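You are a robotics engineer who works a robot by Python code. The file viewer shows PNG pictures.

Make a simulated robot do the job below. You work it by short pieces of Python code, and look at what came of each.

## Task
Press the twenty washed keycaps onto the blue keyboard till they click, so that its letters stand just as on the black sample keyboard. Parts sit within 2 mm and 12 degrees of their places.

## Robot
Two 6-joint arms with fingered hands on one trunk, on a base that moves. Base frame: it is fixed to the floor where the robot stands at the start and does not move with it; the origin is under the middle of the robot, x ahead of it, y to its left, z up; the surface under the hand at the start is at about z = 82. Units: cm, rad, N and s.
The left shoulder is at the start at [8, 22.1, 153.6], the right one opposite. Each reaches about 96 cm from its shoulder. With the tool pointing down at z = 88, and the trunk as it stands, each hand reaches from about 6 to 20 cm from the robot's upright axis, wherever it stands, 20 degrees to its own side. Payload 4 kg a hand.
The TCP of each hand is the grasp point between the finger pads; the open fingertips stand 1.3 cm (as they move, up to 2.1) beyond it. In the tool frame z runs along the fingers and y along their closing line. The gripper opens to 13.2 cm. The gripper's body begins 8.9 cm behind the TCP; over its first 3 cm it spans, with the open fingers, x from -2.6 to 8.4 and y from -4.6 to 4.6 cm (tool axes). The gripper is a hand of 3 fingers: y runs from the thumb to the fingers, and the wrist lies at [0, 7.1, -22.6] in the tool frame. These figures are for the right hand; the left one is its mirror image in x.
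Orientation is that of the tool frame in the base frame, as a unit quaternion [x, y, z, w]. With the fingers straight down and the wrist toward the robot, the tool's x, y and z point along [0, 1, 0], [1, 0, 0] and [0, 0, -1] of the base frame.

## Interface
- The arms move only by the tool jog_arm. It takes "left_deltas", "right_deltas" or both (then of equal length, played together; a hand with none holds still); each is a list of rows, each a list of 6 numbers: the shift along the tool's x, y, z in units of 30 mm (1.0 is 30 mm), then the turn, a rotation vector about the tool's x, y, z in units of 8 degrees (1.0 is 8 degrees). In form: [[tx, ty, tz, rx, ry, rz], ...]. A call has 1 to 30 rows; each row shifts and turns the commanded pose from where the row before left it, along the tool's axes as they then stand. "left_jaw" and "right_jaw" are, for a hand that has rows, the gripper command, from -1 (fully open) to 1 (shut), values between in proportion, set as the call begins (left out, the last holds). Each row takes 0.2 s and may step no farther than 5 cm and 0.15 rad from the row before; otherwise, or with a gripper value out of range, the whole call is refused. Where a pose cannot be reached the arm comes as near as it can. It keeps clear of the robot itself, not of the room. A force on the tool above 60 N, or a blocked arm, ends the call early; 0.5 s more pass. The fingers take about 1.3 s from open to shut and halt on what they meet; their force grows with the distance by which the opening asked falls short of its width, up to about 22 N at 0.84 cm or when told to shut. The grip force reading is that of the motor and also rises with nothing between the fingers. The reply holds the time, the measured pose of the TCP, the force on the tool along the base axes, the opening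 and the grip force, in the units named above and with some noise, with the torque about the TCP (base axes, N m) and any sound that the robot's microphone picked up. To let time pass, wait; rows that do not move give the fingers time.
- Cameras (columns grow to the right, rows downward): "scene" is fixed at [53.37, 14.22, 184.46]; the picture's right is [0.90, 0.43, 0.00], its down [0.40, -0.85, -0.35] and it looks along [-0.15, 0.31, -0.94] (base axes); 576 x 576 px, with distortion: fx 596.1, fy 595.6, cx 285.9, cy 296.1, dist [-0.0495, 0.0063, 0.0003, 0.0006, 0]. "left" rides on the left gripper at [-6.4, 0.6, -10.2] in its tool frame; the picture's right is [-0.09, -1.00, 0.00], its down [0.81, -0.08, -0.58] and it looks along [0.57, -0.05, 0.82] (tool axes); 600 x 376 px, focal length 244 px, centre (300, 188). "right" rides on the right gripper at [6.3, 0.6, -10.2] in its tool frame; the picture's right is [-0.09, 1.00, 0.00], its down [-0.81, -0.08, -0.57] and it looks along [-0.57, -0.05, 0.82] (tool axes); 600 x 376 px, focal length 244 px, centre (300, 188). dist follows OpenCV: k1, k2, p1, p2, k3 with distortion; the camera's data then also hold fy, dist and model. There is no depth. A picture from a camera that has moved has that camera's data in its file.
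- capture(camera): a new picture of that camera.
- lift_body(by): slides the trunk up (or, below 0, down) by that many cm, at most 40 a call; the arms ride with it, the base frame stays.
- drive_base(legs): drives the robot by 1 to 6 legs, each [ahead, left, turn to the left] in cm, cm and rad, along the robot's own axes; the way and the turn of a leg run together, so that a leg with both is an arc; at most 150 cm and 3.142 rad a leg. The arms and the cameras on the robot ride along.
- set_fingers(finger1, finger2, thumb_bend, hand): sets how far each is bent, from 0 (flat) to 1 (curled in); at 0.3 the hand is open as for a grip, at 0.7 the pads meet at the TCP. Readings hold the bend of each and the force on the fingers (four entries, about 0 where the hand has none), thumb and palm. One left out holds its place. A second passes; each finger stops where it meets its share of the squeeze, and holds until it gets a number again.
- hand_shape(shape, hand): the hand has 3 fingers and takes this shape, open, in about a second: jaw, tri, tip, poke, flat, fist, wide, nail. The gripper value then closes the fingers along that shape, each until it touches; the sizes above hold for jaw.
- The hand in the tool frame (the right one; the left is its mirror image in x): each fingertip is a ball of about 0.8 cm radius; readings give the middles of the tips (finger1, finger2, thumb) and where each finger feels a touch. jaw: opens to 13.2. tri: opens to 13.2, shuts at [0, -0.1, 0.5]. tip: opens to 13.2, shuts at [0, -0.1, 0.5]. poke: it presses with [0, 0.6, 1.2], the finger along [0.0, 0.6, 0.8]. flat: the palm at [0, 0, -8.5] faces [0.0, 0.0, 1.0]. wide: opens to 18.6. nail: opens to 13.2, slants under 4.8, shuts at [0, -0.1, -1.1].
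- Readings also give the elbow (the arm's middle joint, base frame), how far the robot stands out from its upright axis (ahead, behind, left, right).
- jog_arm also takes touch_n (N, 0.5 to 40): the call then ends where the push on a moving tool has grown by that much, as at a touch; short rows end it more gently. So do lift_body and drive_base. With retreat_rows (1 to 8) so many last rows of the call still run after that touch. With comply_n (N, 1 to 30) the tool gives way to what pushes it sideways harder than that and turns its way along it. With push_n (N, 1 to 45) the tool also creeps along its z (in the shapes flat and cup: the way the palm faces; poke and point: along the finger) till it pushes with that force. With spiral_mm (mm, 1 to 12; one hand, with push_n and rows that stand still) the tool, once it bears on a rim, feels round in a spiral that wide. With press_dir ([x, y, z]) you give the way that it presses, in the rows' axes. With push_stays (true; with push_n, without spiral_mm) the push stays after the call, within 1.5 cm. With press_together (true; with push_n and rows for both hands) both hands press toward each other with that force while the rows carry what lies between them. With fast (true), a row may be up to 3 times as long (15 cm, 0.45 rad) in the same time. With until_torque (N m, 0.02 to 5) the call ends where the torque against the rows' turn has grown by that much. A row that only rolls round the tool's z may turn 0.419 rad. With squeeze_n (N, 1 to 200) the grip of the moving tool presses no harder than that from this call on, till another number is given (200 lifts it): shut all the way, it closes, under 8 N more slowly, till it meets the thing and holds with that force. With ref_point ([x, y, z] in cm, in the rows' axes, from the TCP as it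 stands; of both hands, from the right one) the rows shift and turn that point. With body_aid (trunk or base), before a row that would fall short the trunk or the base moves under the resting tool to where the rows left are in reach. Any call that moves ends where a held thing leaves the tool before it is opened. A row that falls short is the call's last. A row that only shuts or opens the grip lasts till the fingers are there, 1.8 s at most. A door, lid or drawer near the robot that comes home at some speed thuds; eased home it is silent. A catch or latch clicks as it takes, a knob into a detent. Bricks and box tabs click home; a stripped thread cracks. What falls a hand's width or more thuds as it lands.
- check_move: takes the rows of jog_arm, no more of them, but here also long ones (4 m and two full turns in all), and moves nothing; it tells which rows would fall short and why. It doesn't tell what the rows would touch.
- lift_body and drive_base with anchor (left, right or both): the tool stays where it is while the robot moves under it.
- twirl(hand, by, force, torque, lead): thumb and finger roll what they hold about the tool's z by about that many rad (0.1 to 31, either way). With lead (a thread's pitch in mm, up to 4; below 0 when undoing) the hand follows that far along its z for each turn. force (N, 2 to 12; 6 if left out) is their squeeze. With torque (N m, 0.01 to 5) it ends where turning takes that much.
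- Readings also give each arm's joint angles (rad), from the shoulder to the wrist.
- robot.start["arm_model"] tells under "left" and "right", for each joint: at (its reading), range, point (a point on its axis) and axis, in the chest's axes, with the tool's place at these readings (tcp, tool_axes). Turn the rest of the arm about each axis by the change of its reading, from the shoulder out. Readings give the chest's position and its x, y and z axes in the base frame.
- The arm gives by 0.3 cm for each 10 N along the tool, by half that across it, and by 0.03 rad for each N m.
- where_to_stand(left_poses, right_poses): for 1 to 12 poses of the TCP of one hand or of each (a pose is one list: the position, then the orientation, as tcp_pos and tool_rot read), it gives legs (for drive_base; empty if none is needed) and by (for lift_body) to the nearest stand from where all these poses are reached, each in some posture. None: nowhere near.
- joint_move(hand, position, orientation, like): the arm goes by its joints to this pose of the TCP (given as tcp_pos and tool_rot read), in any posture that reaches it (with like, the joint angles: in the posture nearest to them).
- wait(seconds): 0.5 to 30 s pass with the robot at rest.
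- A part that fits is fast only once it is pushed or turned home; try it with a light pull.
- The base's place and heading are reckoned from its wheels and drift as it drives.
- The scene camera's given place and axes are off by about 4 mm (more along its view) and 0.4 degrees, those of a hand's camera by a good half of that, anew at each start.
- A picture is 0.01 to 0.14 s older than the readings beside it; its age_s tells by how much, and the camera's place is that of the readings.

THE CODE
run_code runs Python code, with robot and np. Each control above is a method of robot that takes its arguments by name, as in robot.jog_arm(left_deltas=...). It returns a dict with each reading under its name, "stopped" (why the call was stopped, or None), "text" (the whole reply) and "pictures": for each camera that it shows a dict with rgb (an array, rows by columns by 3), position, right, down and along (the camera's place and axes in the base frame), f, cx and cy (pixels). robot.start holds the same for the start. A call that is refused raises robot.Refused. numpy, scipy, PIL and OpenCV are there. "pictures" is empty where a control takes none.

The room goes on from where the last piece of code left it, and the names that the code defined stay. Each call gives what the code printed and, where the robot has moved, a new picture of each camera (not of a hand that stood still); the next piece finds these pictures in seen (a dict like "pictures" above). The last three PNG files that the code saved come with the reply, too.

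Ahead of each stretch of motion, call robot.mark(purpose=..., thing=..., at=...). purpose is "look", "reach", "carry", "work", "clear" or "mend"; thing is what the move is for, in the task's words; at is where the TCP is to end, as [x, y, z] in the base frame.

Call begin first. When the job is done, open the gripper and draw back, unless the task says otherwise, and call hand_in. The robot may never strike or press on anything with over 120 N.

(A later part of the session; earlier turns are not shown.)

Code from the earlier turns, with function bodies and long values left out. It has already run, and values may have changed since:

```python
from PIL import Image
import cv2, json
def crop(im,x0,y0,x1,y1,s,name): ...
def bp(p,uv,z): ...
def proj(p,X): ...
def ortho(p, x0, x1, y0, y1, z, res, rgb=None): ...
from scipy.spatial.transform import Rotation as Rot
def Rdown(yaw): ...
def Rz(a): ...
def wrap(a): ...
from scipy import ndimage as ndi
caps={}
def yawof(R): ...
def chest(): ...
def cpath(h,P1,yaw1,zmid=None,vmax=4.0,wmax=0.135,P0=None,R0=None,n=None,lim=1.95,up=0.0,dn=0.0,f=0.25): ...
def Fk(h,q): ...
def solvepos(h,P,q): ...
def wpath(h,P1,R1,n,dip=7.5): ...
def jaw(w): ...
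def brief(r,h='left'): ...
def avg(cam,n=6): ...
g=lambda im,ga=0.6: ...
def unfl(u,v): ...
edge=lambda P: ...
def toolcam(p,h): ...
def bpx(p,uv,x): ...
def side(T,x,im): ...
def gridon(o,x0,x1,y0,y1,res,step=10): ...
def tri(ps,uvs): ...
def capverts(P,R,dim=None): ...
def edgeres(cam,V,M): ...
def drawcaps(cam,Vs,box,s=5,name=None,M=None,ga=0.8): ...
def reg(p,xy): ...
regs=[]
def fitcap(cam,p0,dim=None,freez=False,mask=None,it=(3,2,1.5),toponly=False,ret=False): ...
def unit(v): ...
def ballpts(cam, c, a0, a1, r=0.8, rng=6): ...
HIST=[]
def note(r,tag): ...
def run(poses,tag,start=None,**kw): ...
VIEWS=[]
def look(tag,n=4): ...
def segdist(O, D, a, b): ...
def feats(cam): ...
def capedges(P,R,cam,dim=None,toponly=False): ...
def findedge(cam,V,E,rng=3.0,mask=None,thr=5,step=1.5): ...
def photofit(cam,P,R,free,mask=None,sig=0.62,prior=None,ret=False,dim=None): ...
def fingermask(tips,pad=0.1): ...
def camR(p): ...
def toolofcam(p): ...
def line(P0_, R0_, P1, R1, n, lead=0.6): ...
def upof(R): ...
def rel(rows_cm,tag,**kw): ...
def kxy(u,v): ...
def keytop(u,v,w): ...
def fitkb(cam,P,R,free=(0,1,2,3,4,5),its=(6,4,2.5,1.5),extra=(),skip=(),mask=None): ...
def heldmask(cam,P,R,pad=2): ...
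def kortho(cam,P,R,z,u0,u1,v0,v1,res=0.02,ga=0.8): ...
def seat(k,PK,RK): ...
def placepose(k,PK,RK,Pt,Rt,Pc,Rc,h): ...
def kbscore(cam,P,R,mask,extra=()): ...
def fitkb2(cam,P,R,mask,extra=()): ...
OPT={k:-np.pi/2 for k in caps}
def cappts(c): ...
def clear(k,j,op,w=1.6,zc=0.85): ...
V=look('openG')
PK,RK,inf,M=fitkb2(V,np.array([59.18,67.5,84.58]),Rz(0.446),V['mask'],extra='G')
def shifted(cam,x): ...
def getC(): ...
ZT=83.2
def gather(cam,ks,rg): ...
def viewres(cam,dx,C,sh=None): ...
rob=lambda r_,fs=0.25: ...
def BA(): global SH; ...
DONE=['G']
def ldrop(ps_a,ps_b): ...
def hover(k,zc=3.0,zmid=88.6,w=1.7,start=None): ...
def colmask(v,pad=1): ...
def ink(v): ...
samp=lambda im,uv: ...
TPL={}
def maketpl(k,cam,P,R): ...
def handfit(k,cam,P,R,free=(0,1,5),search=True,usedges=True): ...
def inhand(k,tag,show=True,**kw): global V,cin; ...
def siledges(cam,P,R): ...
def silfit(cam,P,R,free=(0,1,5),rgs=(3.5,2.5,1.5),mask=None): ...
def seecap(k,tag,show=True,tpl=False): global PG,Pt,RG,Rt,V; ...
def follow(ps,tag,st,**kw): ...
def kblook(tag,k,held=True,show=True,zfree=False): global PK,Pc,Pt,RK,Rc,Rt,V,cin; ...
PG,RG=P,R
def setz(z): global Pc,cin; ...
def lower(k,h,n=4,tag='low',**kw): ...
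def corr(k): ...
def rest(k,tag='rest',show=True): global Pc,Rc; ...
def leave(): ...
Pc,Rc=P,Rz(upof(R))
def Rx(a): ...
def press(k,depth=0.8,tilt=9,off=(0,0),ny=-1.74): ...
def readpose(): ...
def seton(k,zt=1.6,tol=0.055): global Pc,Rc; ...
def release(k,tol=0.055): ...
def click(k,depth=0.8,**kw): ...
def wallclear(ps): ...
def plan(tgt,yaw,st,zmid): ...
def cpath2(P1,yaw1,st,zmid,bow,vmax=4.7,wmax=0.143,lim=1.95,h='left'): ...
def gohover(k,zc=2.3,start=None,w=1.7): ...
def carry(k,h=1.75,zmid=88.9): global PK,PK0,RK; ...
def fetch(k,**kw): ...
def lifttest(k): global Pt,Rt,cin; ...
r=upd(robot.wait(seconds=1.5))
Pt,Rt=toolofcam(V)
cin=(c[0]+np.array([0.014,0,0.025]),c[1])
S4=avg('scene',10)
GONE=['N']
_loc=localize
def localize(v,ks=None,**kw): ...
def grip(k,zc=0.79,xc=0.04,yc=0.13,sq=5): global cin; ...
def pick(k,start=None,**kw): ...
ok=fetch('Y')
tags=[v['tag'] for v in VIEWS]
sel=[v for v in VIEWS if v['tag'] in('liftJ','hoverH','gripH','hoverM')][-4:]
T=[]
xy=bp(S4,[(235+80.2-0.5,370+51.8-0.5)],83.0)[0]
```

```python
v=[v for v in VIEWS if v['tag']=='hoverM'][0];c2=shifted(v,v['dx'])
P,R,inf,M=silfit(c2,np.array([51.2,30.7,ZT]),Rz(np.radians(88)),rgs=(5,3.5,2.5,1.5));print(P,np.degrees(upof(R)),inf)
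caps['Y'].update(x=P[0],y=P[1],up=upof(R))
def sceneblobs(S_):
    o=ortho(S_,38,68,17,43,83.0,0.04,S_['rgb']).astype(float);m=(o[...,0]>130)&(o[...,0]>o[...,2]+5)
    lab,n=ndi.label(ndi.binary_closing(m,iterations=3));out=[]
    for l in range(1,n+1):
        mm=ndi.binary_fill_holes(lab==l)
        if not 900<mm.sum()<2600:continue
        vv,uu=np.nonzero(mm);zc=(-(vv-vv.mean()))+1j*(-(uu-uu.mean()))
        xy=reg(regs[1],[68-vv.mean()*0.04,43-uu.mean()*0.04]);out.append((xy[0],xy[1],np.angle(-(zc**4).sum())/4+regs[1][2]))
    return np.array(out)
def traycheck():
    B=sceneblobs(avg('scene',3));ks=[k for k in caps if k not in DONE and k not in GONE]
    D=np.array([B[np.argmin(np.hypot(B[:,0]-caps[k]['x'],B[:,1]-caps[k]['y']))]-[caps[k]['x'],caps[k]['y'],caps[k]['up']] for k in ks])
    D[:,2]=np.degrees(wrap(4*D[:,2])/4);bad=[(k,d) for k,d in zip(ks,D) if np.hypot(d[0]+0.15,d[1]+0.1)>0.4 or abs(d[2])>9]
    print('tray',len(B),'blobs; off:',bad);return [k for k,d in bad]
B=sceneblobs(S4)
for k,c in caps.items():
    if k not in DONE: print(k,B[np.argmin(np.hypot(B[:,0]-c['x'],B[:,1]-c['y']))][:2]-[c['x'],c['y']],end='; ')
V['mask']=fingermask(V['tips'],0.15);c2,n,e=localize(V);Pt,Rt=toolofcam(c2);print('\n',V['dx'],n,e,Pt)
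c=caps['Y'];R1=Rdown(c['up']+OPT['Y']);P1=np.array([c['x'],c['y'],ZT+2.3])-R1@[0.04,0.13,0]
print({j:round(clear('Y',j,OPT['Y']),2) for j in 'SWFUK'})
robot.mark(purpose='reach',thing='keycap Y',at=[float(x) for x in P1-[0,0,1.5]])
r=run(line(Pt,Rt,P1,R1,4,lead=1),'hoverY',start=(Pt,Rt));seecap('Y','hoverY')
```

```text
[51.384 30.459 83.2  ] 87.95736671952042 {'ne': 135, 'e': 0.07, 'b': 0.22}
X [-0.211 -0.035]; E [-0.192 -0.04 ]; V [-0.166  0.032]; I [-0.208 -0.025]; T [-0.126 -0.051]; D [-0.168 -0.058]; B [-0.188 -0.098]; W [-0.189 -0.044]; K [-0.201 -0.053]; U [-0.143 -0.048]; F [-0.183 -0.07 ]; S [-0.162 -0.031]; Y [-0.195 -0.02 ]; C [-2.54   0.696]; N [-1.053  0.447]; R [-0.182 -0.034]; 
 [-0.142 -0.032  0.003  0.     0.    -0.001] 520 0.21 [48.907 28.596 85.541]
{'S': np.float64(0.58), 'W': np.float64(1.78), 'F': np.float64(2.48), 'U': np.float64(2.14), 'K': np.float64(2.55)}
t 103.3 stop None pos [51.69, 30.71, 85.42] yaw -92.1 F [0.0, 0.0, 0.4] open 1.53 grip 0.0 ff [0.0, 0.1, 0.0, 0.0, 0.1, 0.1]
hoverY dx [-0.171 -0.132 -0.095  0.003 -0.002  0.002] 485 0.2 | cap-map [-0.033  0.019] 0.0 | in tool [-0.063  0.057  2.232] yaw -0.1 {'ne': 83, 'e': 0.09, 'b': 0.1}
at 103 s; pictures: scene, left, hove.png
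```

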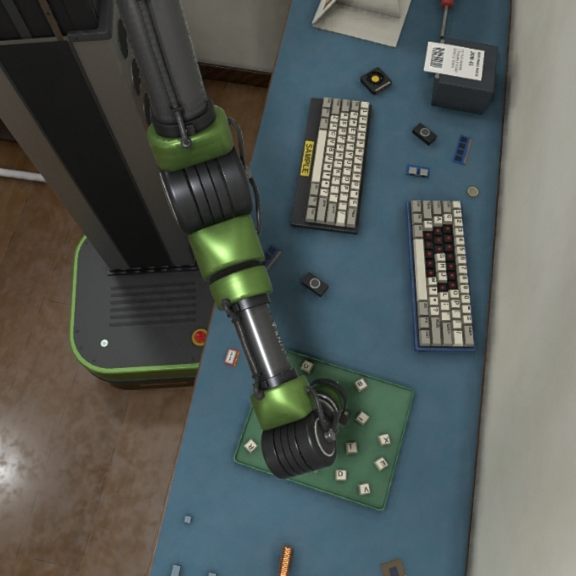

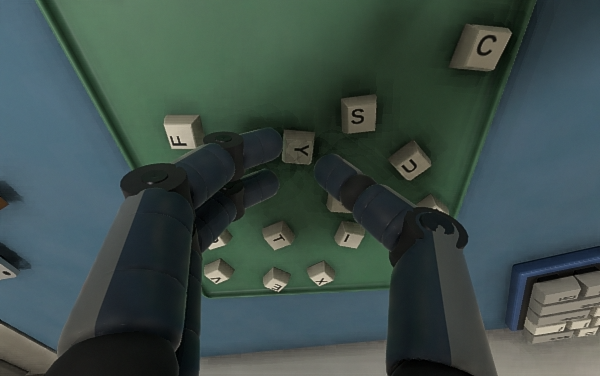

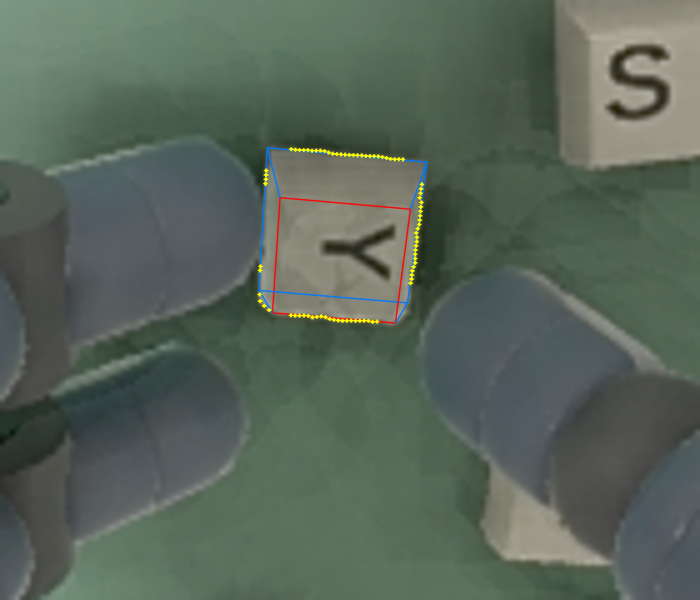

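```python
ok=grip('Y') and carry('Y') and seton('Y',zt=1.65);print(ok)
```

```text
t 104.6 stop None pos [51.42, 30.83, 84.0] yaw -92.1 F [0.0, -0.8, -0.7] open 1.53 grip 0.1 ff [0.0, 0.0, 0.1, 0.0, 0.0, 0.0]
downY dx [-0.034 -0.178 -0.269  0.004 -0.002  0.002] 498 0.22 | cap-map [-0.033  0.016] 0.3 | in tool [0.051 0.159 0.784] yaw 0.1 {'ncc': 0.97, 'ne': 103, 'e': 0.14}
t 105.5 stop None pos [51.4, 30.85, 84.0] yaw -92.1 F [0.2, -0.7, 0.6] open 0.91 grip 4.7 ff [2.0, 1.7, 0.0, 0.0, 4.1, 0.1]
    tips [[-1.19, 1.12, 0.5], [1.22, 1.24, 0.53], [0.05, -1.21, 0.35]] touch [[-0.79, 0.81, 0.76], [0.81, 0.8, 0.82], [-0.06, -0.74, 0.6]] 
gripY dx [-0.035 -0.156 -0.274  0.003 -0.002  0.002] 460 0.21 | cap-map [0.016 0.115] 0.6 | in tool [0.111 0.08  0.788] yaw 0.4 {'ncc': 0.96, 'ne': 58, 'e': 0.25}
rows 13 bow 0 tilt 0.00 step 4.06 0.117 margin 0.15 wall 1.5
t 108.9 stop None pos [61.61, 67.32, 87.25] yaw -154.8 F [0.2, -0.2, 0.1] open 0.89 grip 5.0 ff [1.9, 2.3, 0.0, 0.0, 3.6, 0.0]
overY kb [58.924 67.523 84.656] 0.4445 [-0.    -0.003  1.   ] {'n': 557, 'med': 0.167, 'bias': -0.04} | tool to seat [0.234 0.098 2.511] axis [-0.007  0.001 -1.   ]
   cap in tool [0.099 0.162 0.788] moved [-0.012  0.082  0.   ] | to seat [ 0.065 -0.     1.724] yaw -0.4 {'ncc': 0.98, 'ne': 45, 'e': 0.25}
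   6dof [0.031 0.165 0.661] [ 0.022  0.079 -0.997] yaw 2.1 {'ncc': 0.98, 'ne': 53, 'e': 0.1}
t 110.0 stop None pos [61.63, 67.23, 86.31] yaw -156.7 F [-0.5, -0.4, -1.3] open 0.89 grip 5.0 ff [1.9, 2.1, 0.0, 0.1, 3.7, 0.0]
lowY kb [58.993 67.728 84.623] 0.4436 [ 0.    -0.003  1.   ] {'n': 578, 'med': 0.174, 'bias': -0.07} | tool to seat [ 0.139 -0.012  1.688] axis [-0.01   0.002 -1.   ]
   cap in tool [0.064 0.164 0.728] moved [-0.005  0.001  0.   ] | to seat [-0.034 -0.069  0.962] yaw -2.3 {'ncc': 0.98, 'ne': 47, 'e': 0.15}
t 110.5 stop None pos [61.59, 67.4, 86.35] yaw -154.8 F [0.7, 0.5, -0.8] open 0.89 grip 5.2 ff [1.8, 2.1, 0.0, 0.1, 3.6, 0.0]
    tips [[-1.19, 1.12, 0.5], [1.22, 1.24, 0.53], [0.05, -1.21, 0.35]] touch [[-0.55, 0.87, 1.01], [0.82, 0.68, 0.71], [0.01, -0.62, 0.62]] 
trimY kb [58.909 67.545 84.691] 0.4458 [ 0.001 -0.004  1.   ] {'n': 567, 'med': 0.165, 'bias': -0.06} | tool to seat [0.15  0.069 1.694] axis [-0.01   0.002 -1.   ]
   cap in tool [0.065 0.166 0.728] moved [-0.004  0.003  0.   ] | to seat [-0.023  0.006  0.968] yaw -0.1 {'ncc': 0.98, 'ne': 46, 'e': 0.2}
t 111.5 stop None pos [61.64, 67.36, 86.31] yaw -154.8 F [0.1, -0.1, -0.8] open 1.63 grip 0.2 ff [0.1, 0.0, 0.0, 0.0, 0.1, 0.0]
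    tips [[-1.23, 1.47, 0.47], [1.21, 1.52, 0.48], [-0.01, -1.62, 0.47]] touch None 
restY kb [58.9   67.551 84.691] 0.4446 [ 0.001 -0.004  1.   ] {'n': 590, 'med': 0.157, 'bias': -0.06} | tool to seat [0.186 0.011 1.652] axis [-0.011  0.002 -1.   ]
   rests at [-0.004  0.045  0.17 ] yaw 2.6 {'ncc': 0.98, 'ne': 86, 'e': 0.16} height if centred 0.08 | tilt fit [0.    0.041 0.17 ] [ 0.018 -0.015  1.   ] {'ncc': 0.98, 'ne': 86, 'e': 0.16}
True
at 112 s; pictures: scene, left, grip.png, rel.png, l.png
```

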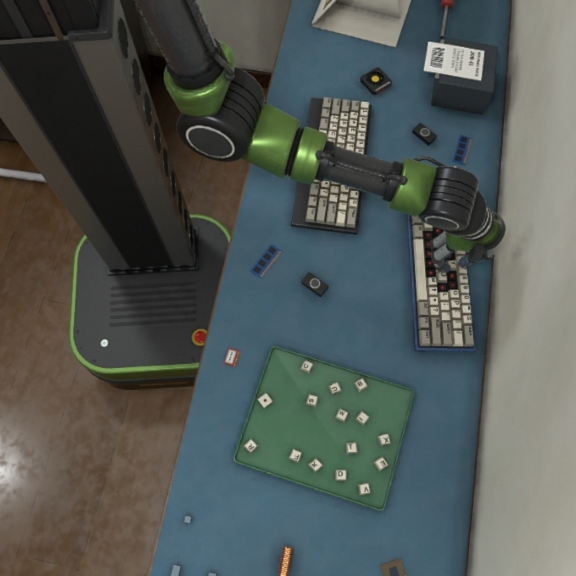

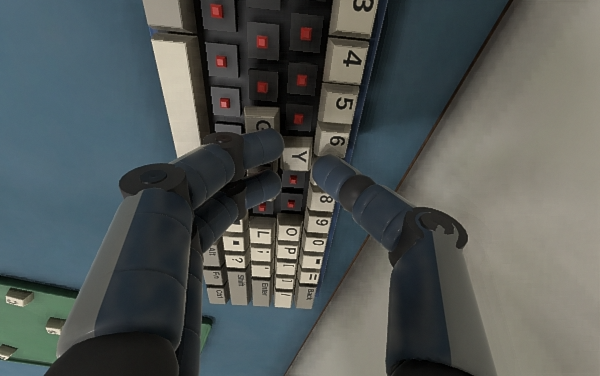

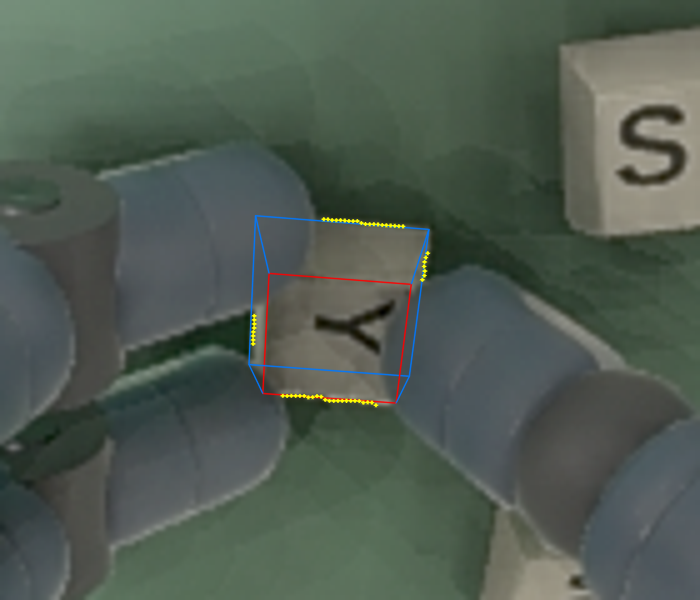

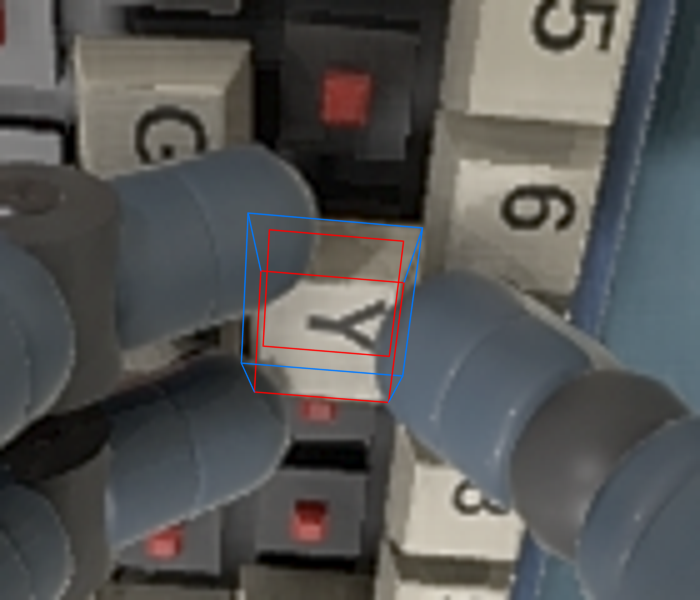

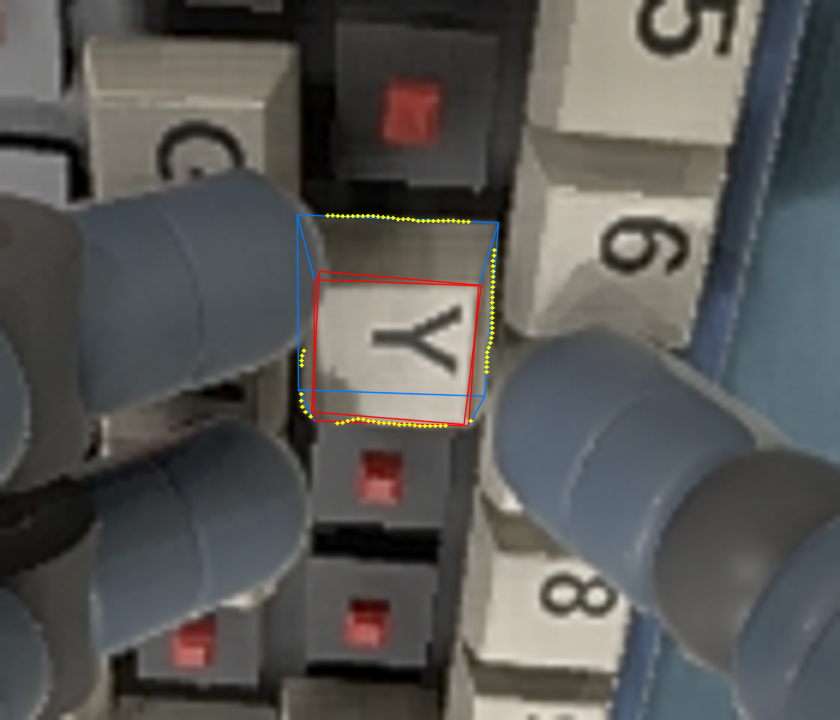

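```python
BOFF=np.zeros(3)
def corr(k):
    d=seat(k,PK,RK)-(Pc+Rt@BOFF);d-=RK[:,2]*(d@RK[:,2]);return Rt.T@d,float((Pc-seat(k,PK,RK))@RK[:,2])
def lower(k,h,n=4,tag='low',**kw):
    a=wrap(upof(RK)-upof(Rc));a=a if abs(a)>np.radians(1.0) else 0
    R1=Rot.from_rotvec(0.7*np.cross(Rt[:,2],-RK[:,2])).as_matrix()@Rz(a)@Rt
    P1=seat(k,PK,RK)+RK[:,2]*h-R1@(Rt.T@(Pc-Pt)+BOFF)
    return run(line(Pt,Rt,P1,R1,n),tag+k,start=(Pt,Rt),**kw)
def seton(k,zt=1.65,tol=0.06):
    global Pc,Rc,BOFF
    z=cin[0][2]-0.06;BOFF=np.zeros(3)
    kblook('over'+k,k,show=False)
    P,R,inf,M=handfit(k,V,Pc,Rc,free=(0,1,2,3,4,5));ax=Rt.T@R[:,2]
    print('   6dof',Rt.T@(P-Pt),ax,'yaw %.1f'%np.degrees(wrap(upof(R)+OPT[k]-yawof(Rt))),inf)
    if inf['ncc']<0.85 or np.linalg.norm((Rt.T@(Pc-Pt)-cin[0]))>0.16 or np.abs(ax[:2]).max()>0.15: print('check the grip');return False
    BOFF=np.array([0,-0.4*ax[1],0]);Rc=Rz(upof(Rc)+0.3*wrap(upof(R)-upof(Rc)));setz(z)
    r=lower(k,zt-z);kblook('low'+k,k,show=False)
    return release(k,tol)
def release(k,tol=0.06):
    for i in range(3):
        d,h=corr(k);a=np.degrees(wrap(upof(RK)-upof(Rc)))
        if np.abs(d).max()<tol and abs(a)<4:break
        if i==2 or np.abs(d).max()>0.3:print('not centred');return False
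        rel([[d[0],d[1],0,0,0,-a if abs(a)>3 else 0]],'trim'+k);kblook('trim'+k,k,show=False)
    drawcaps(V,[capverts(Pc,Rc),capverts(seat(k,PK,RK),RK)[:4]],(230,100,370,220),5,'rel.png',ga=0.7)
    r=rel([[0,0,0]],'open'+k,left_jaw=jaw(1.6));o,ax,inf=rest(k)
    return np.abs(o[:2]).max()<0.11 and np.abs(ax[:2]).max()<0.13 and inf['ncc']>0.85
def fetch(k,**kw): return k not in traycheck() and pick(k,start=readpose(),**kw) and carry(k) and seton(k)
ok=click('Y') and fetch('R');print(ok,DONE)
```

```text
t 114.7 stop None pos [60.4, 66.53, 86.82] yaw -154.7 F [-0.5, -0.1, -0.3] open 1.73 grip 0.2 ff [0.1, 0.1, 0.1, 0.1, 0.0, 0.0]
   heard snap
tray 15 blobs; off: []
rows 14 bow 0 tilt 0.00 step 4.47 0.081 margin 0.15 wall 2.2
t 118.8 stop None pos [43.73, 22.27, 85.41] yaw 162.0 F [-0.5, -0.1, 0.3] open 1.71 grip 0.0 ff [0.0, 0.0, 0.0, 0.0, 0.1, 0.0]
hoverR dx [ 0.074 -0.24  -0.112 -0.002  0.002 -0.003] 217 0.23 | cap-map [-0.013  0.11 ] -0.7 | in tool [-0.037  0.161  2.262] yaw -0.6 {'ne': 76, 'e': 0.1, 'b': 0.13}
t 120.1 stop None pos [43.56, 22.48, 84.25] yaw 161.4 F [-0.7, 1.0, 6.3] open 1.78 grip 0.0 ff [0.0, 6.7, 0.1, 0.0, 0.0, 0.0]
downR dx [-0.051 -0.205 -0.019 -0.002  0.001 -0.002] 244 0.19 | cap-map [-0.044  0.084] -1.3 | in tool [0.112 0.053 1.078] yaw -0.8 {'ncc': 0.98, 'ne': 87, 'e': 0.35}
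touching [None, [1.6, 1.46, 1.3], None] [0.0, 6.7, 0.1, 0.0, 0.0, 0.0]
False ['G', 'J', 'H', 'M', 'Y']
at 120 s; pictures: scene, left, hove.png
```

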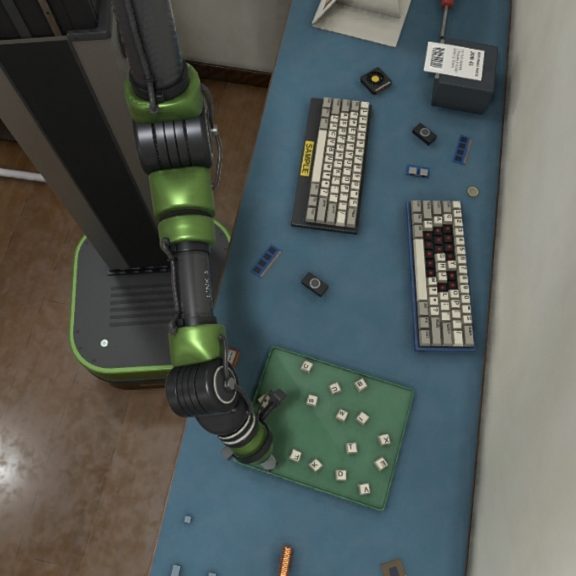

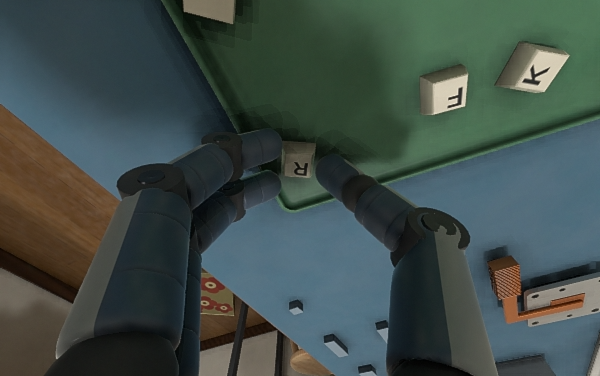

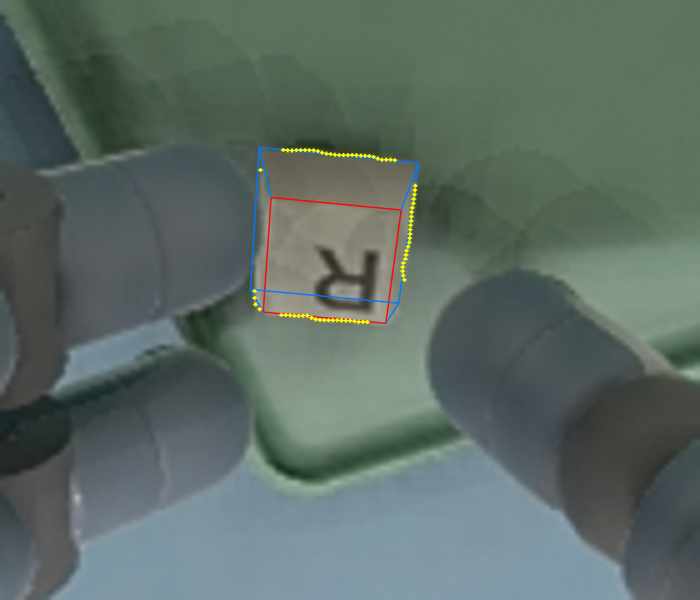

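```python
robot.mark(purpose='mend',thing='keycap R',at=[43.9,22.3,84.0])
r=rel([[0,0,-0.38]],'easeR');seecap('R','easeR',tpl=True,show=False)
S5=avg('scene',4);print('tray shift check');
cor=np.array([[64.5,41.95],[67.3,21.4],[41.55,18.05],[38.9,38.5]]);cor=np.array([reg(regs[1],p)+[0.18,0.04] for p in cor])
T=[]
for v in [v for v in VIEWS if v['tag'] in('hoverR','gripN','hoverJ')]+[V]:
    c2=shifted(v,v['dx']);o=np.ascontiguousarray(ortho(c2,38,52,16,42,82.85,0.025,g(v['rgb'],0.6)))
    for a,b in zip(cor,np.roll(cor,-1,0)): cv2.line(o,(int((42-a[1])/0.025),int((52-a[0])/0.025)),(int((42-b[1])/0.025),int((52-b[0])/0.025)),(255,0,0),1)
    T.append(o)
Image.fromarray(np.vstack([T[1],T[2]])).save('l.png')
Pt_,Rt_=VIEWS[-2]['tool'];print('touch point',Pt_+Rt_@[1.6,1.46,1.3])
```

```text
t 121.0 stop None pos [43.77, 22.37, 84.46] yaw 161.4 F [0.1, 0.1, 1.7] open 1.67 grip 0.2 ff [0.0, 2.4, 0.0, 0.1, 0.1, 0.1]
    tips [[-1.16, 1.54, 0.45], [1.2, 1.68, 0.62], [-0.01, -1.78, 0.43]] touch [None, [1.54, 1.54, 1.48], None] 
easeR dx [-0.023 -0.254  0.016 -0.002  0.001 -0.002] 242 0.21 | cap-map [-0.036  0.094] -0.5 | in tool [0.11  0.179 1.247] yaw 0.1 {'ncc': 0.98, 'ne': 89, 'e': 0.36}
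tray shift check
touch point [41.58  21.274 82.974]
at 121 s; pictures: scene, l.png
```

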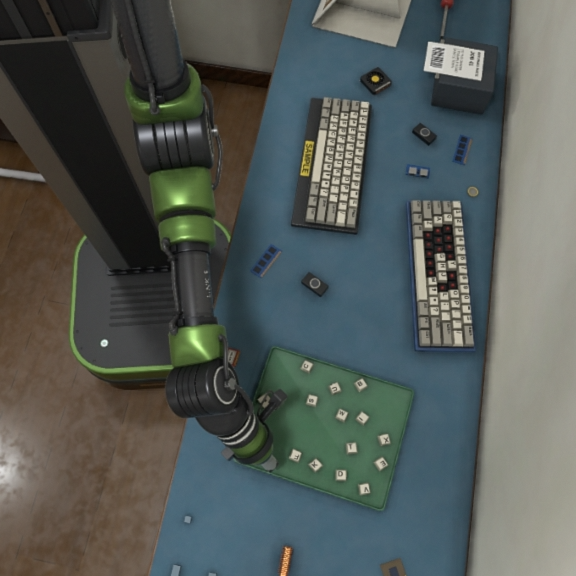

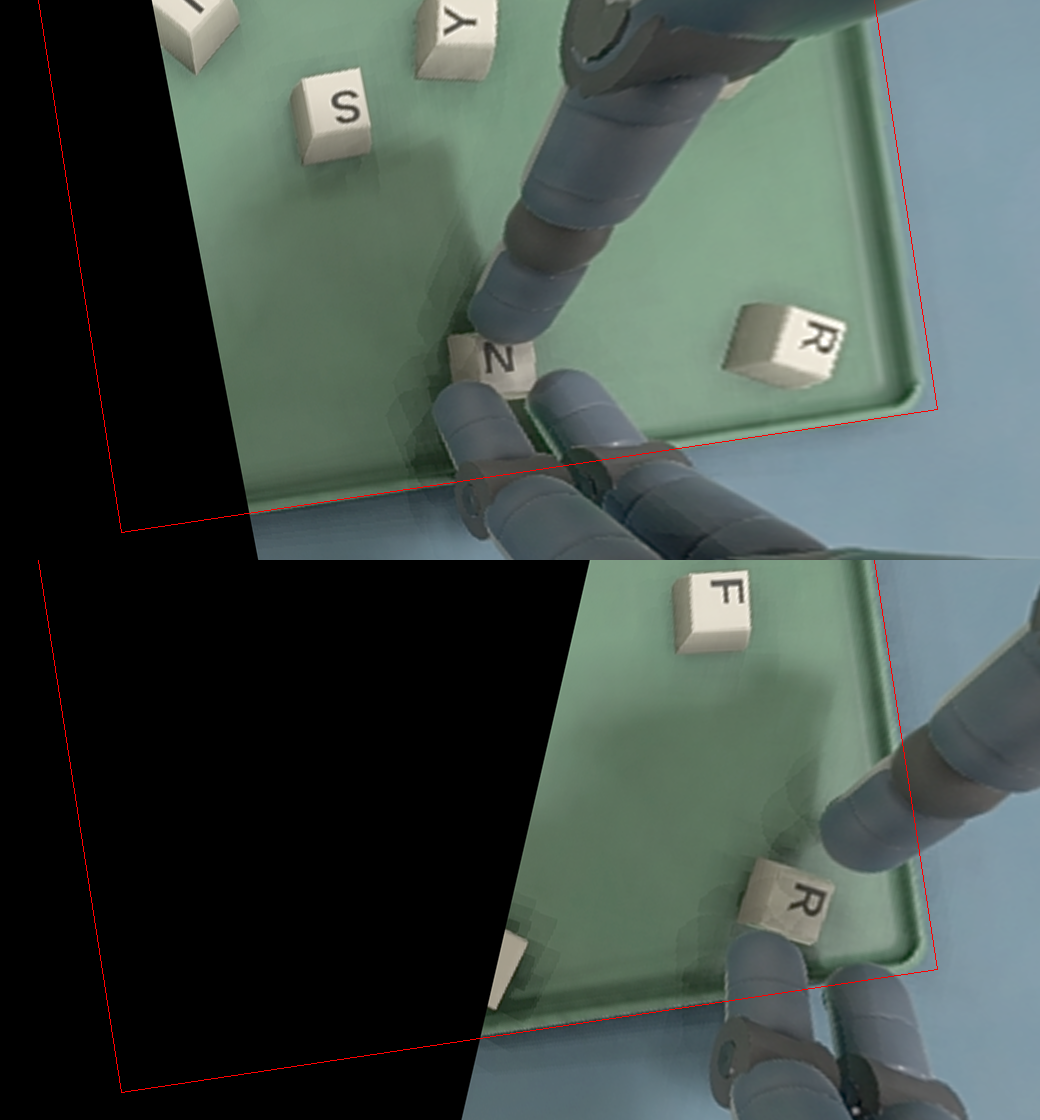

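```python
cen=cor.mean(0);RIM=[]
for a,b in zip(cor,np.roll(cor,-1,0)):
    d=unit(b-a);n=np.array([-d[1],d[0]]);n*=np.sign(n@(cen-a));RIM.append((a+0.42*n,n,d,np.linalg.norm(b-a)))
RP=np.array([np.r_[a+d*t-n*o,83.0] for a,n,d,L_ in RIM for t in np.arange(0,L_,0.08) for o in(0,0.2,0.4)])
def handclear(P,R,X,w=1.6):
    X=(X-P)@R;X=X[np.linalg.norm(X,axis=1)<7]
    if not len(X):return 9
    d=9
    for c,dr,rr,ny in [((1.18,w/2+0.75,0.5),(0,0.64,-0.77),0.85,-0.2),((-1.18,w/2+0.75,0.5),(0,0.64,-0.77),0.85,-0.2),((0,-w/2-0.85,0.41),(0,-0.72,-0.69),0.95,-0.15)]:
        v=X-c;t=np.clip(v@dr,0,2.2);d=min(d,(np.linalg.norm(v-t[:,None]*np.array(dr),axis=1)-rr).min())
        e=np.array([0,ny,1.6-c[2]]);t=np.clip((v-e)@dr,0,1.0);u=v-e-t[:,None]*np.array(dr);u[:,0]=np.maximum(np.abs(u[:,0])-0.42,0);d=min(d,np.linalg.norm(u,axis=1).min()-0.05)
    return d
def rimclear(k,op=None,w=1.6,dxy=(0,0),zc=0.79):
    c=caps[k];R=Rdown(c['up']+(OPT[k] if op is None else op));return handclear(np.array([c['x']+dxy[0],c['y']+dxy[1],ZT])-R@[0.04,0.13,zc],R,RP,w)
for k in caps:
    if k not in DONE+GONE: print(k,'along %.2f across %.2f'%(rimclear(k,-np.pi/2),rimclear(k,-np.pi)))
for s in (0.6,0.9,1.2,1.5): print(s,rimclear('R',dxy=s*np.array([0.97,0.24])))
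print('now',handclear(Pt,Rt,RP,1.7))
```

```text
X along -0.04 across 0.56
E along -0.04 across -0.19
V along -0.24 across -0.24
I along 3.48 across 3.45
T along 9.00 across 9.00
D along 1.48 across 0.45
B along -0.34 across -0.36
W along 9.00 across 9.00
K along 0.70 across 0.70
U along 0.59 across 0.67
F along 1.91 across 0.81
S along 3.38 across 4.48
C along -0.36 across -0.24
R along -0.36 across 0.20
0.6 -0.09275068198574188
0.9 0.14531150123292846
1.2 0.384897219571925
1.5 0.6244898849028478
now -0.04912818143069799
at 121 s; pictures: none, as the robot has not moved
```

```python
RP[:,2]=82.93
for k in 'RCBVXE':
    c=caps[k];R=Rdown(c['up']+OPT[k])
    print(k,'rim dist',[round(float((np.array([c['x'],c['y']])-a)@n),2) for a,n,d,L_ in RIM],'clear vs zc',[round(rimclear(k,zc=z),2) for z in(0.79,0.95,1.1,1.2,1.36)],'w1.3',round(rimclear(k,w=1.3),2),'shut',round(rimclear(k,w=0.9),2))
    for nm,d in(('-y',-R[:2,1]),('+y',R[:2,1]),('-x',-R[:2,0]),('+x',R[:2,0])):
        print('    ',nm,[round(rimclear(k,dxy=s*d),2) for s in(0.3,0.6,1.0,1.4,1.8,2.2)])
```

```text
R rim dist [23.34, 2.87, 1.76, 16.92] clear vs zc [np.float64(-0.29), np.float64(-0.13), np.float64(-0.04), np.float64(-0.04), np.float64(-0.02)] w1.3 -0.28 shut -0.22
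     -y [np.float64(-0.24), np.float64(-0.09), np.float64(0.19), np.float64(0.47), np.float64(0.5), np.float64(0.33)]
     +y [np.float64(-0.28), np.float64(-0.27), np.float64(-0.27), np.float64(-0.29), np.float64(-0.26), np.float64(-0.08)]
     -x [np.float64(-0.28), np.float64(-0.24), np.float64(-0.14), np.float64(-0.02), np.float64(0.12), np.float64(0.26)]
     +x [np.float64(-0.29), np.float64(-0.28), np.float64(-0.29), np.float64(-0.24), np.float64(-0.24), np.float64(-0.29)]
C rim dist [18.43, 18.57, 6.57, 1.24] clear vs zc [np.float64(-0.29), np.float64(-0.13), np.float64(-0.05), np.float64(-0.05), np.float64(-0.02)] w1.3 -0.29 shut -0.29
     -y [np.float64(-0.29), np.float64(-0.24), np.float64(-0.0), np.float64(0.3), np.float64(0.6), np.float64(0.91)]
     +y [np.float64(-0.29), np.float64(-0.27), np.float64(-0.08), np.float64(0.23), np.float64(0.44), np.float64(0.11)]
     -x [np.float64(-0.28), np.float64(-0.29), np.float64(-0.29), np.float64(-0.28), np.float64(-0.29), np.float64(-0.29)]
     +x [np.float64(-0.29), np.float64(-0.29), np.float64(-0.28), np.float64(-0.29), np.float64(-0.29), np.float64(-0.28)]
B rim dist [8.54, 18.59, 16.46, 1.26] clear vs zc [np.float64(-0.27), np.float64(-0.11), np.float64(-0.03), np.float64(-0.05), np.float64(-0.02)] w1.3 -0.29 shut -0.28
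     -y [np.float64(-0.29), np.float64(-0.28), np.float64(-0.26), np.float64(-0.11), np.float64(0.1), np.float64(0.35)]
     +y [np.float64(-0.18), np.float64(-0.03), np.float64(-0.21), np.float64(-0.29), np.float64(-0.28), np.float64(-0.27)]
     -x [np.float64(-0.29), np.float64(-0.29), np.float64(-0.28), np.float64(-0.16), np.float64(0.02), np.float64(0.25)]
     +x [np.float64(-0.19), np.float64(-0.06), np.float64(-0.18), np.float64(-0.28), np.float64(-0.29), np.float64(-0.29)]
V rim dist [3.46, 1.99, 21.65, 17.89] clear vs zc [np.float64(-0.19), np.float64(-0.05), np.float64(-0.03), np.float64(-0.02), np.float64(0.02)] w1.3 -0.15 shut -0.09
     -y [np.float64(-0.11), np.float64(-0.02), np.float64(0.05), np.float64(-0.07), np.float64(-0.26), np.float64(-0.3)]
     +y [np.float64(-0.25), np.float64(-0.28), np.float64(-0.29), np.float64(-0.29), np.float64(-0.29), np.float64(-0.26)]
     -x [np.float64(-0.01), np.float64(0.21), np.float64(0.53), np.float64(0.87), np.float64(1.21), np.float64(1.52)]
     +x [np.float64(-0.28), np.float64(-0.29), np.float64(-0.27), np.float64(-0.09), np.float64(0.15), np.float64(-0.1)]
X rim dist [2.31, 10.76, 22.75, 9.12] clear vs zc [np.float64(-0.05), np.float64(0.02), np.float64(0.12), np.float64(0.19), np.float64(0.3)] w1.3 0.02 shut 0.14
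     -y [np.float64(-0.12), np.float64(-0.25), np.float64(-0.29), np.float64(-0.3), np.float64(-0.19), np.float64(0.03)]
     +y [np.float64(0.11), np.float64(0.32), np.float64(0.65), np.float64(0.97), np.float64(1.22), np.float64(1.48)]
     -x [np.float64(0.03), np.float64(0.13), np.float64(0.29), np.float64(0.48), np.float64(0.67), np.float64(0.86)]
     +x [np.float64(-0.05), np.float64(-0.14), np.float64(-0.24), np.float64(-0.29), np.float64(-0.29), np.float64(-0.29)]
E rim dist [1.86, 6.78, 23.22, 13.11] clear vs zc [np.float64(-0.05), np.float64(-0.02), np.float64(0.06), np.float64(0.12), np.float64(0.21)] w1.3 -0.03 shut 0.08
     -y [np.float64(-0.12), np.float64(-0.23), np.float64(-0.3), np.float64(-0.3), np.float64(-0.29), np.float64(-0.21)]
     +y [np.float64(0.05), np.float64(0.21), np.float64(0.45), np.float64(0.71), np.float64(0.97), np.float64(1.2)]
     -x [np.float64(0.07), np.float64(0.26), np.float64(0.54), np.float64(0.83), np.float64(1.11), np.float64(1.36)]
     +x [np.float64(-0.14), np.float64(-0.25), np.float64(-0.3), np.float64(-0.3), np.float64(-0.26), np.float64(-0.22)]
at 121 s; pictures: none, as the robot has not moved
```

```python
def relocate(k,guess,tag):
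    global V,Pt,Rt,PG,RG
    V=look(tag);V['mask']=fingermask(V['tips'],0.15)
    c2,n,e=localize(V,[j for j in caps if j not in DONE+GONE+[k]]);Pt,Rt=toolofcam(c2);V['tool']=(Pt,Rt);best=None
    for dx in(-0.4,0,0.4):
        for dy in(-0.4,0,0.4):
            for da in(-0.25,0,0.25):
                P=Pt+Rt@[guess[0]+dx,guess[1]+dy,0];P[2]=ZT
                X,t,_=TPL[k];I=ink(c2)
                for ex in(-0.13,0,0.13):
                    for ey in(-0.13,0,0.13):
                        for ea in(-0.08,0,0.08):
                            P_=P+[ex,ey,0];R_=Rz(caps[k]['up']+da+ea);s=np.corrcoef(samp(I,proj(c2,P_+X@R_.T)),t)[0,1]
                            if best is None or s>best[0]:best=(s,P_,R_)
    PG,RG,inf,M=handfit(k,c2,best[1],best[2]);caps[k].update(x=PG[0],y=PG[1],up=upof(RG))
    print(tag,'dx',V['dx'],n,e,'in tool',Rt.T@(PG-Pt),'yaw %.1f'%np.degrees(wrap(upof(RG)+OPT[k]-yawof(Rt))),inf,'rim %.2f'%rimclear(k))
    drawcaps(c2,[capverts(PG,RG)],(200,80,400,240),5,'l.png',M,ga=0.6)
robot.mark(purpose='work',thing='keycap R',at=[44.8,21.7,84.55])
r=rel([[-0.3,-0.05,-0.19],[-0.77,-0.2,0],[0,-0.45,0],[0,-0.5,0],[0,-0.45,0],[0,-0.3,0],[0.15,0.4,-0.05],[0.95,0.15,-0.15]],'dragR',touch_n=5)
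relocate('R',(0.08,0.13),'dragR')
```

```text
t 123.4 stop None pos [45.06, 21.88, 84.69] yaw 161.4 F [0.4, -0.2, -0.6] open 1.7 grip 0.1 ff [0.1, 0.0, 0.0, 0.0, 0.0, 0.1]
    tips [[-1.16, 1.54, 0.45], [1.24, 1.71, 0.54], [-0.01, -1.78, 0.43]] touch None 
dragR dx [-0.117 -0.176 -0.155 -0.001 -0.001 -0.004] 217 0.22 in tool [-0.036  0.096  1.53 ] yaw 1.4 {'ncc': 0.98, 'ne': 82, 'e': 0.27} rim 0.55
at 123 s; pictures: scene, left, l.png
```

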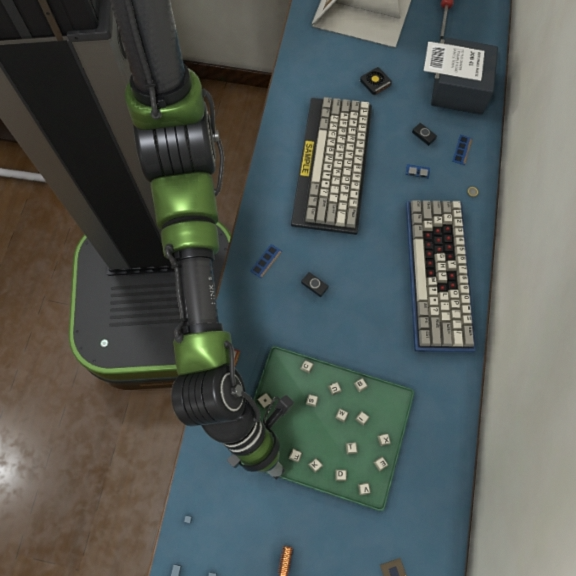

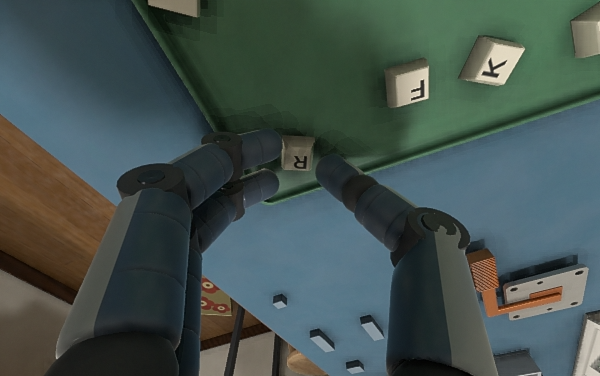

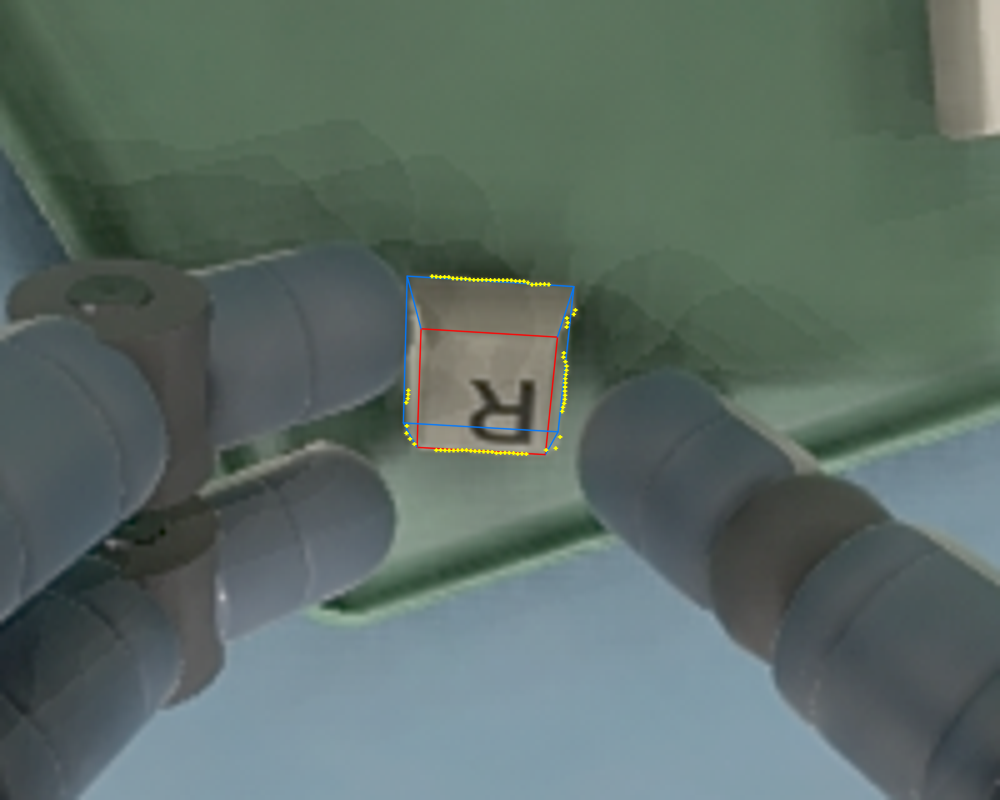

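```python
ok=grip('R') and carry('R') and seton('R');print(ok)
```

```text
t 124.5 stop None pos [45.0, 22.09, 83.9] yaw 162.8 F [0.0, -0.5, 0.2] open 1.7 grip 0.0 ff [0.1, 0.0, 0.1, 0.1, 0.0, 0.0]
downR dx [-0.191 -0.17   0.001 -0.001 -0.    -0.003] 252 0.2 | cap-map [-0.031 -0.025] -0.3 | in tool [0.109 0.117 0.783] yaw -0.4 {'ncc': 0.98, 'ne': 93, 'e': 0.39}
t 125.5 stop None pos [45.07, 21.87, 84.05] yaw 162.8 F [-0.1, 0.7, 0.9] open 0.8 grip 4.7 ff [1.8, 3.8, 0.1, 0.0, 5.4, 0.0]
    tips [[-1.23, 1.18, 0.58], [1.21, 1.19, 0.63], [0.03, -1.28, 0.36]] touch [[-0.55, 0.94, 0.8], [0.83, 0.66, 0.74], [0.1, -0.57, 0.54]] 
gripR dx [-0.075 -0.2   -0.034 -0.    -0.004 -0.005] 232 0.18 | cap-map [-0.058 -0.083] 2.6 | in tool [0.098 0.138 0.791] yaw 2.6 {'ncc': 0.97, 'ne': 44, 'e': 0.57}
rows 20 bow 0 tilt 0.00 step 3.15 0.136 margin 0.40 wall 2.5
t 130.8 stop None pos [59.78, 70.34, 87.33] yaw -67.0 F [-0.8, -0.6, -1.0] open 0.9 grip 4.9 ff [1.9, 3.1, 0.0, 0.0, 4.9, 0.1]
overR kb [59.145 67.482 84.617] 0.4499 [ 0.001 -0.001  1.   ] {'n': 1174, 'med': 0.148, 'bias': -0.16} | tool to seat [-0.272 -0.111  2.626] axis [ 0.004 -0.005 -1.   ]
   cap in tool [0.114 0.11  0.791] moved [ 0.016 -0.029 -0.   ] | to seat [-0.16  -0.23   1.836] yaw 3.1 {'ncc': 0.97, 'ne': 45, 'e': 0.39}
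   6dof [0.007 0.12  0.607] [ 0.029  0.087 -0.996] yaw 7.2 {'ncc': 0.97, 'ne': 57, 'e': 0.06}
t 132.0 stop None pos [59.91, 70.6, 86.21] yaw -70.7 F [0.2, 0.0, 0.0] open 0.9 grip 5.3 ff [2.1, 3.0, 0.0, 0.0, 5.0, 0.0]
lowR kb [59.061 67.476 84.502] 0.4453 [-0.001 -0.001  1.   ] {'n': 1151, 'med': 0.164, 'bias': -0.14} | tool to seat [-0.057  0.033  1.698] axis [ 0.001  0.004 -1.   ]
   cap in tool [0.08  0.11  0.731] moved [ 0.    -0.002  0.   ] | to seat [ 0.011 -0.082  0.967] yaw -0.3 {'ncc': 0.97, 'ne': 49, 'e': 0.31}
t 132.9 stop None pos [59.89, 70.64, 86.21] yaw -70.7 F [0.5, -0.5, -0.1] open 1.44 grip 0.0 ff [0.1, 0.0, 0.1, 0.0, 0.0, 0.0]
    tips [[-1.11, 1.4, 0.51], [1.18, 1.62, 0.58], [0.0, -1.78, 0.4]] touch None 
restR kb [59.055 67.475 84.514] 0.4454 [-0.001 -0.001  1.   ] {'n': 1154, 'med': 0.165, 'bias': -0.15} | tool to seat [-0.055  0.076  1.688] axis [ 0.001  0.003 -1.   ]
   rests at [-0.037 -0.032  0.17 ] yaw -1.5 {'ncc': 0.98, 'ne': 85, 'e': 0.12} height if centred 0.10 | tilt fit [-0.035 -0.039  0.17 ] [ 0.007 -0.028  1.   ] {'ncc': 0.99, 'ne': 86, 'e': 0.06}
True
at 133 s; pictures: scene, left, grip.png, rel.png, l.png
```

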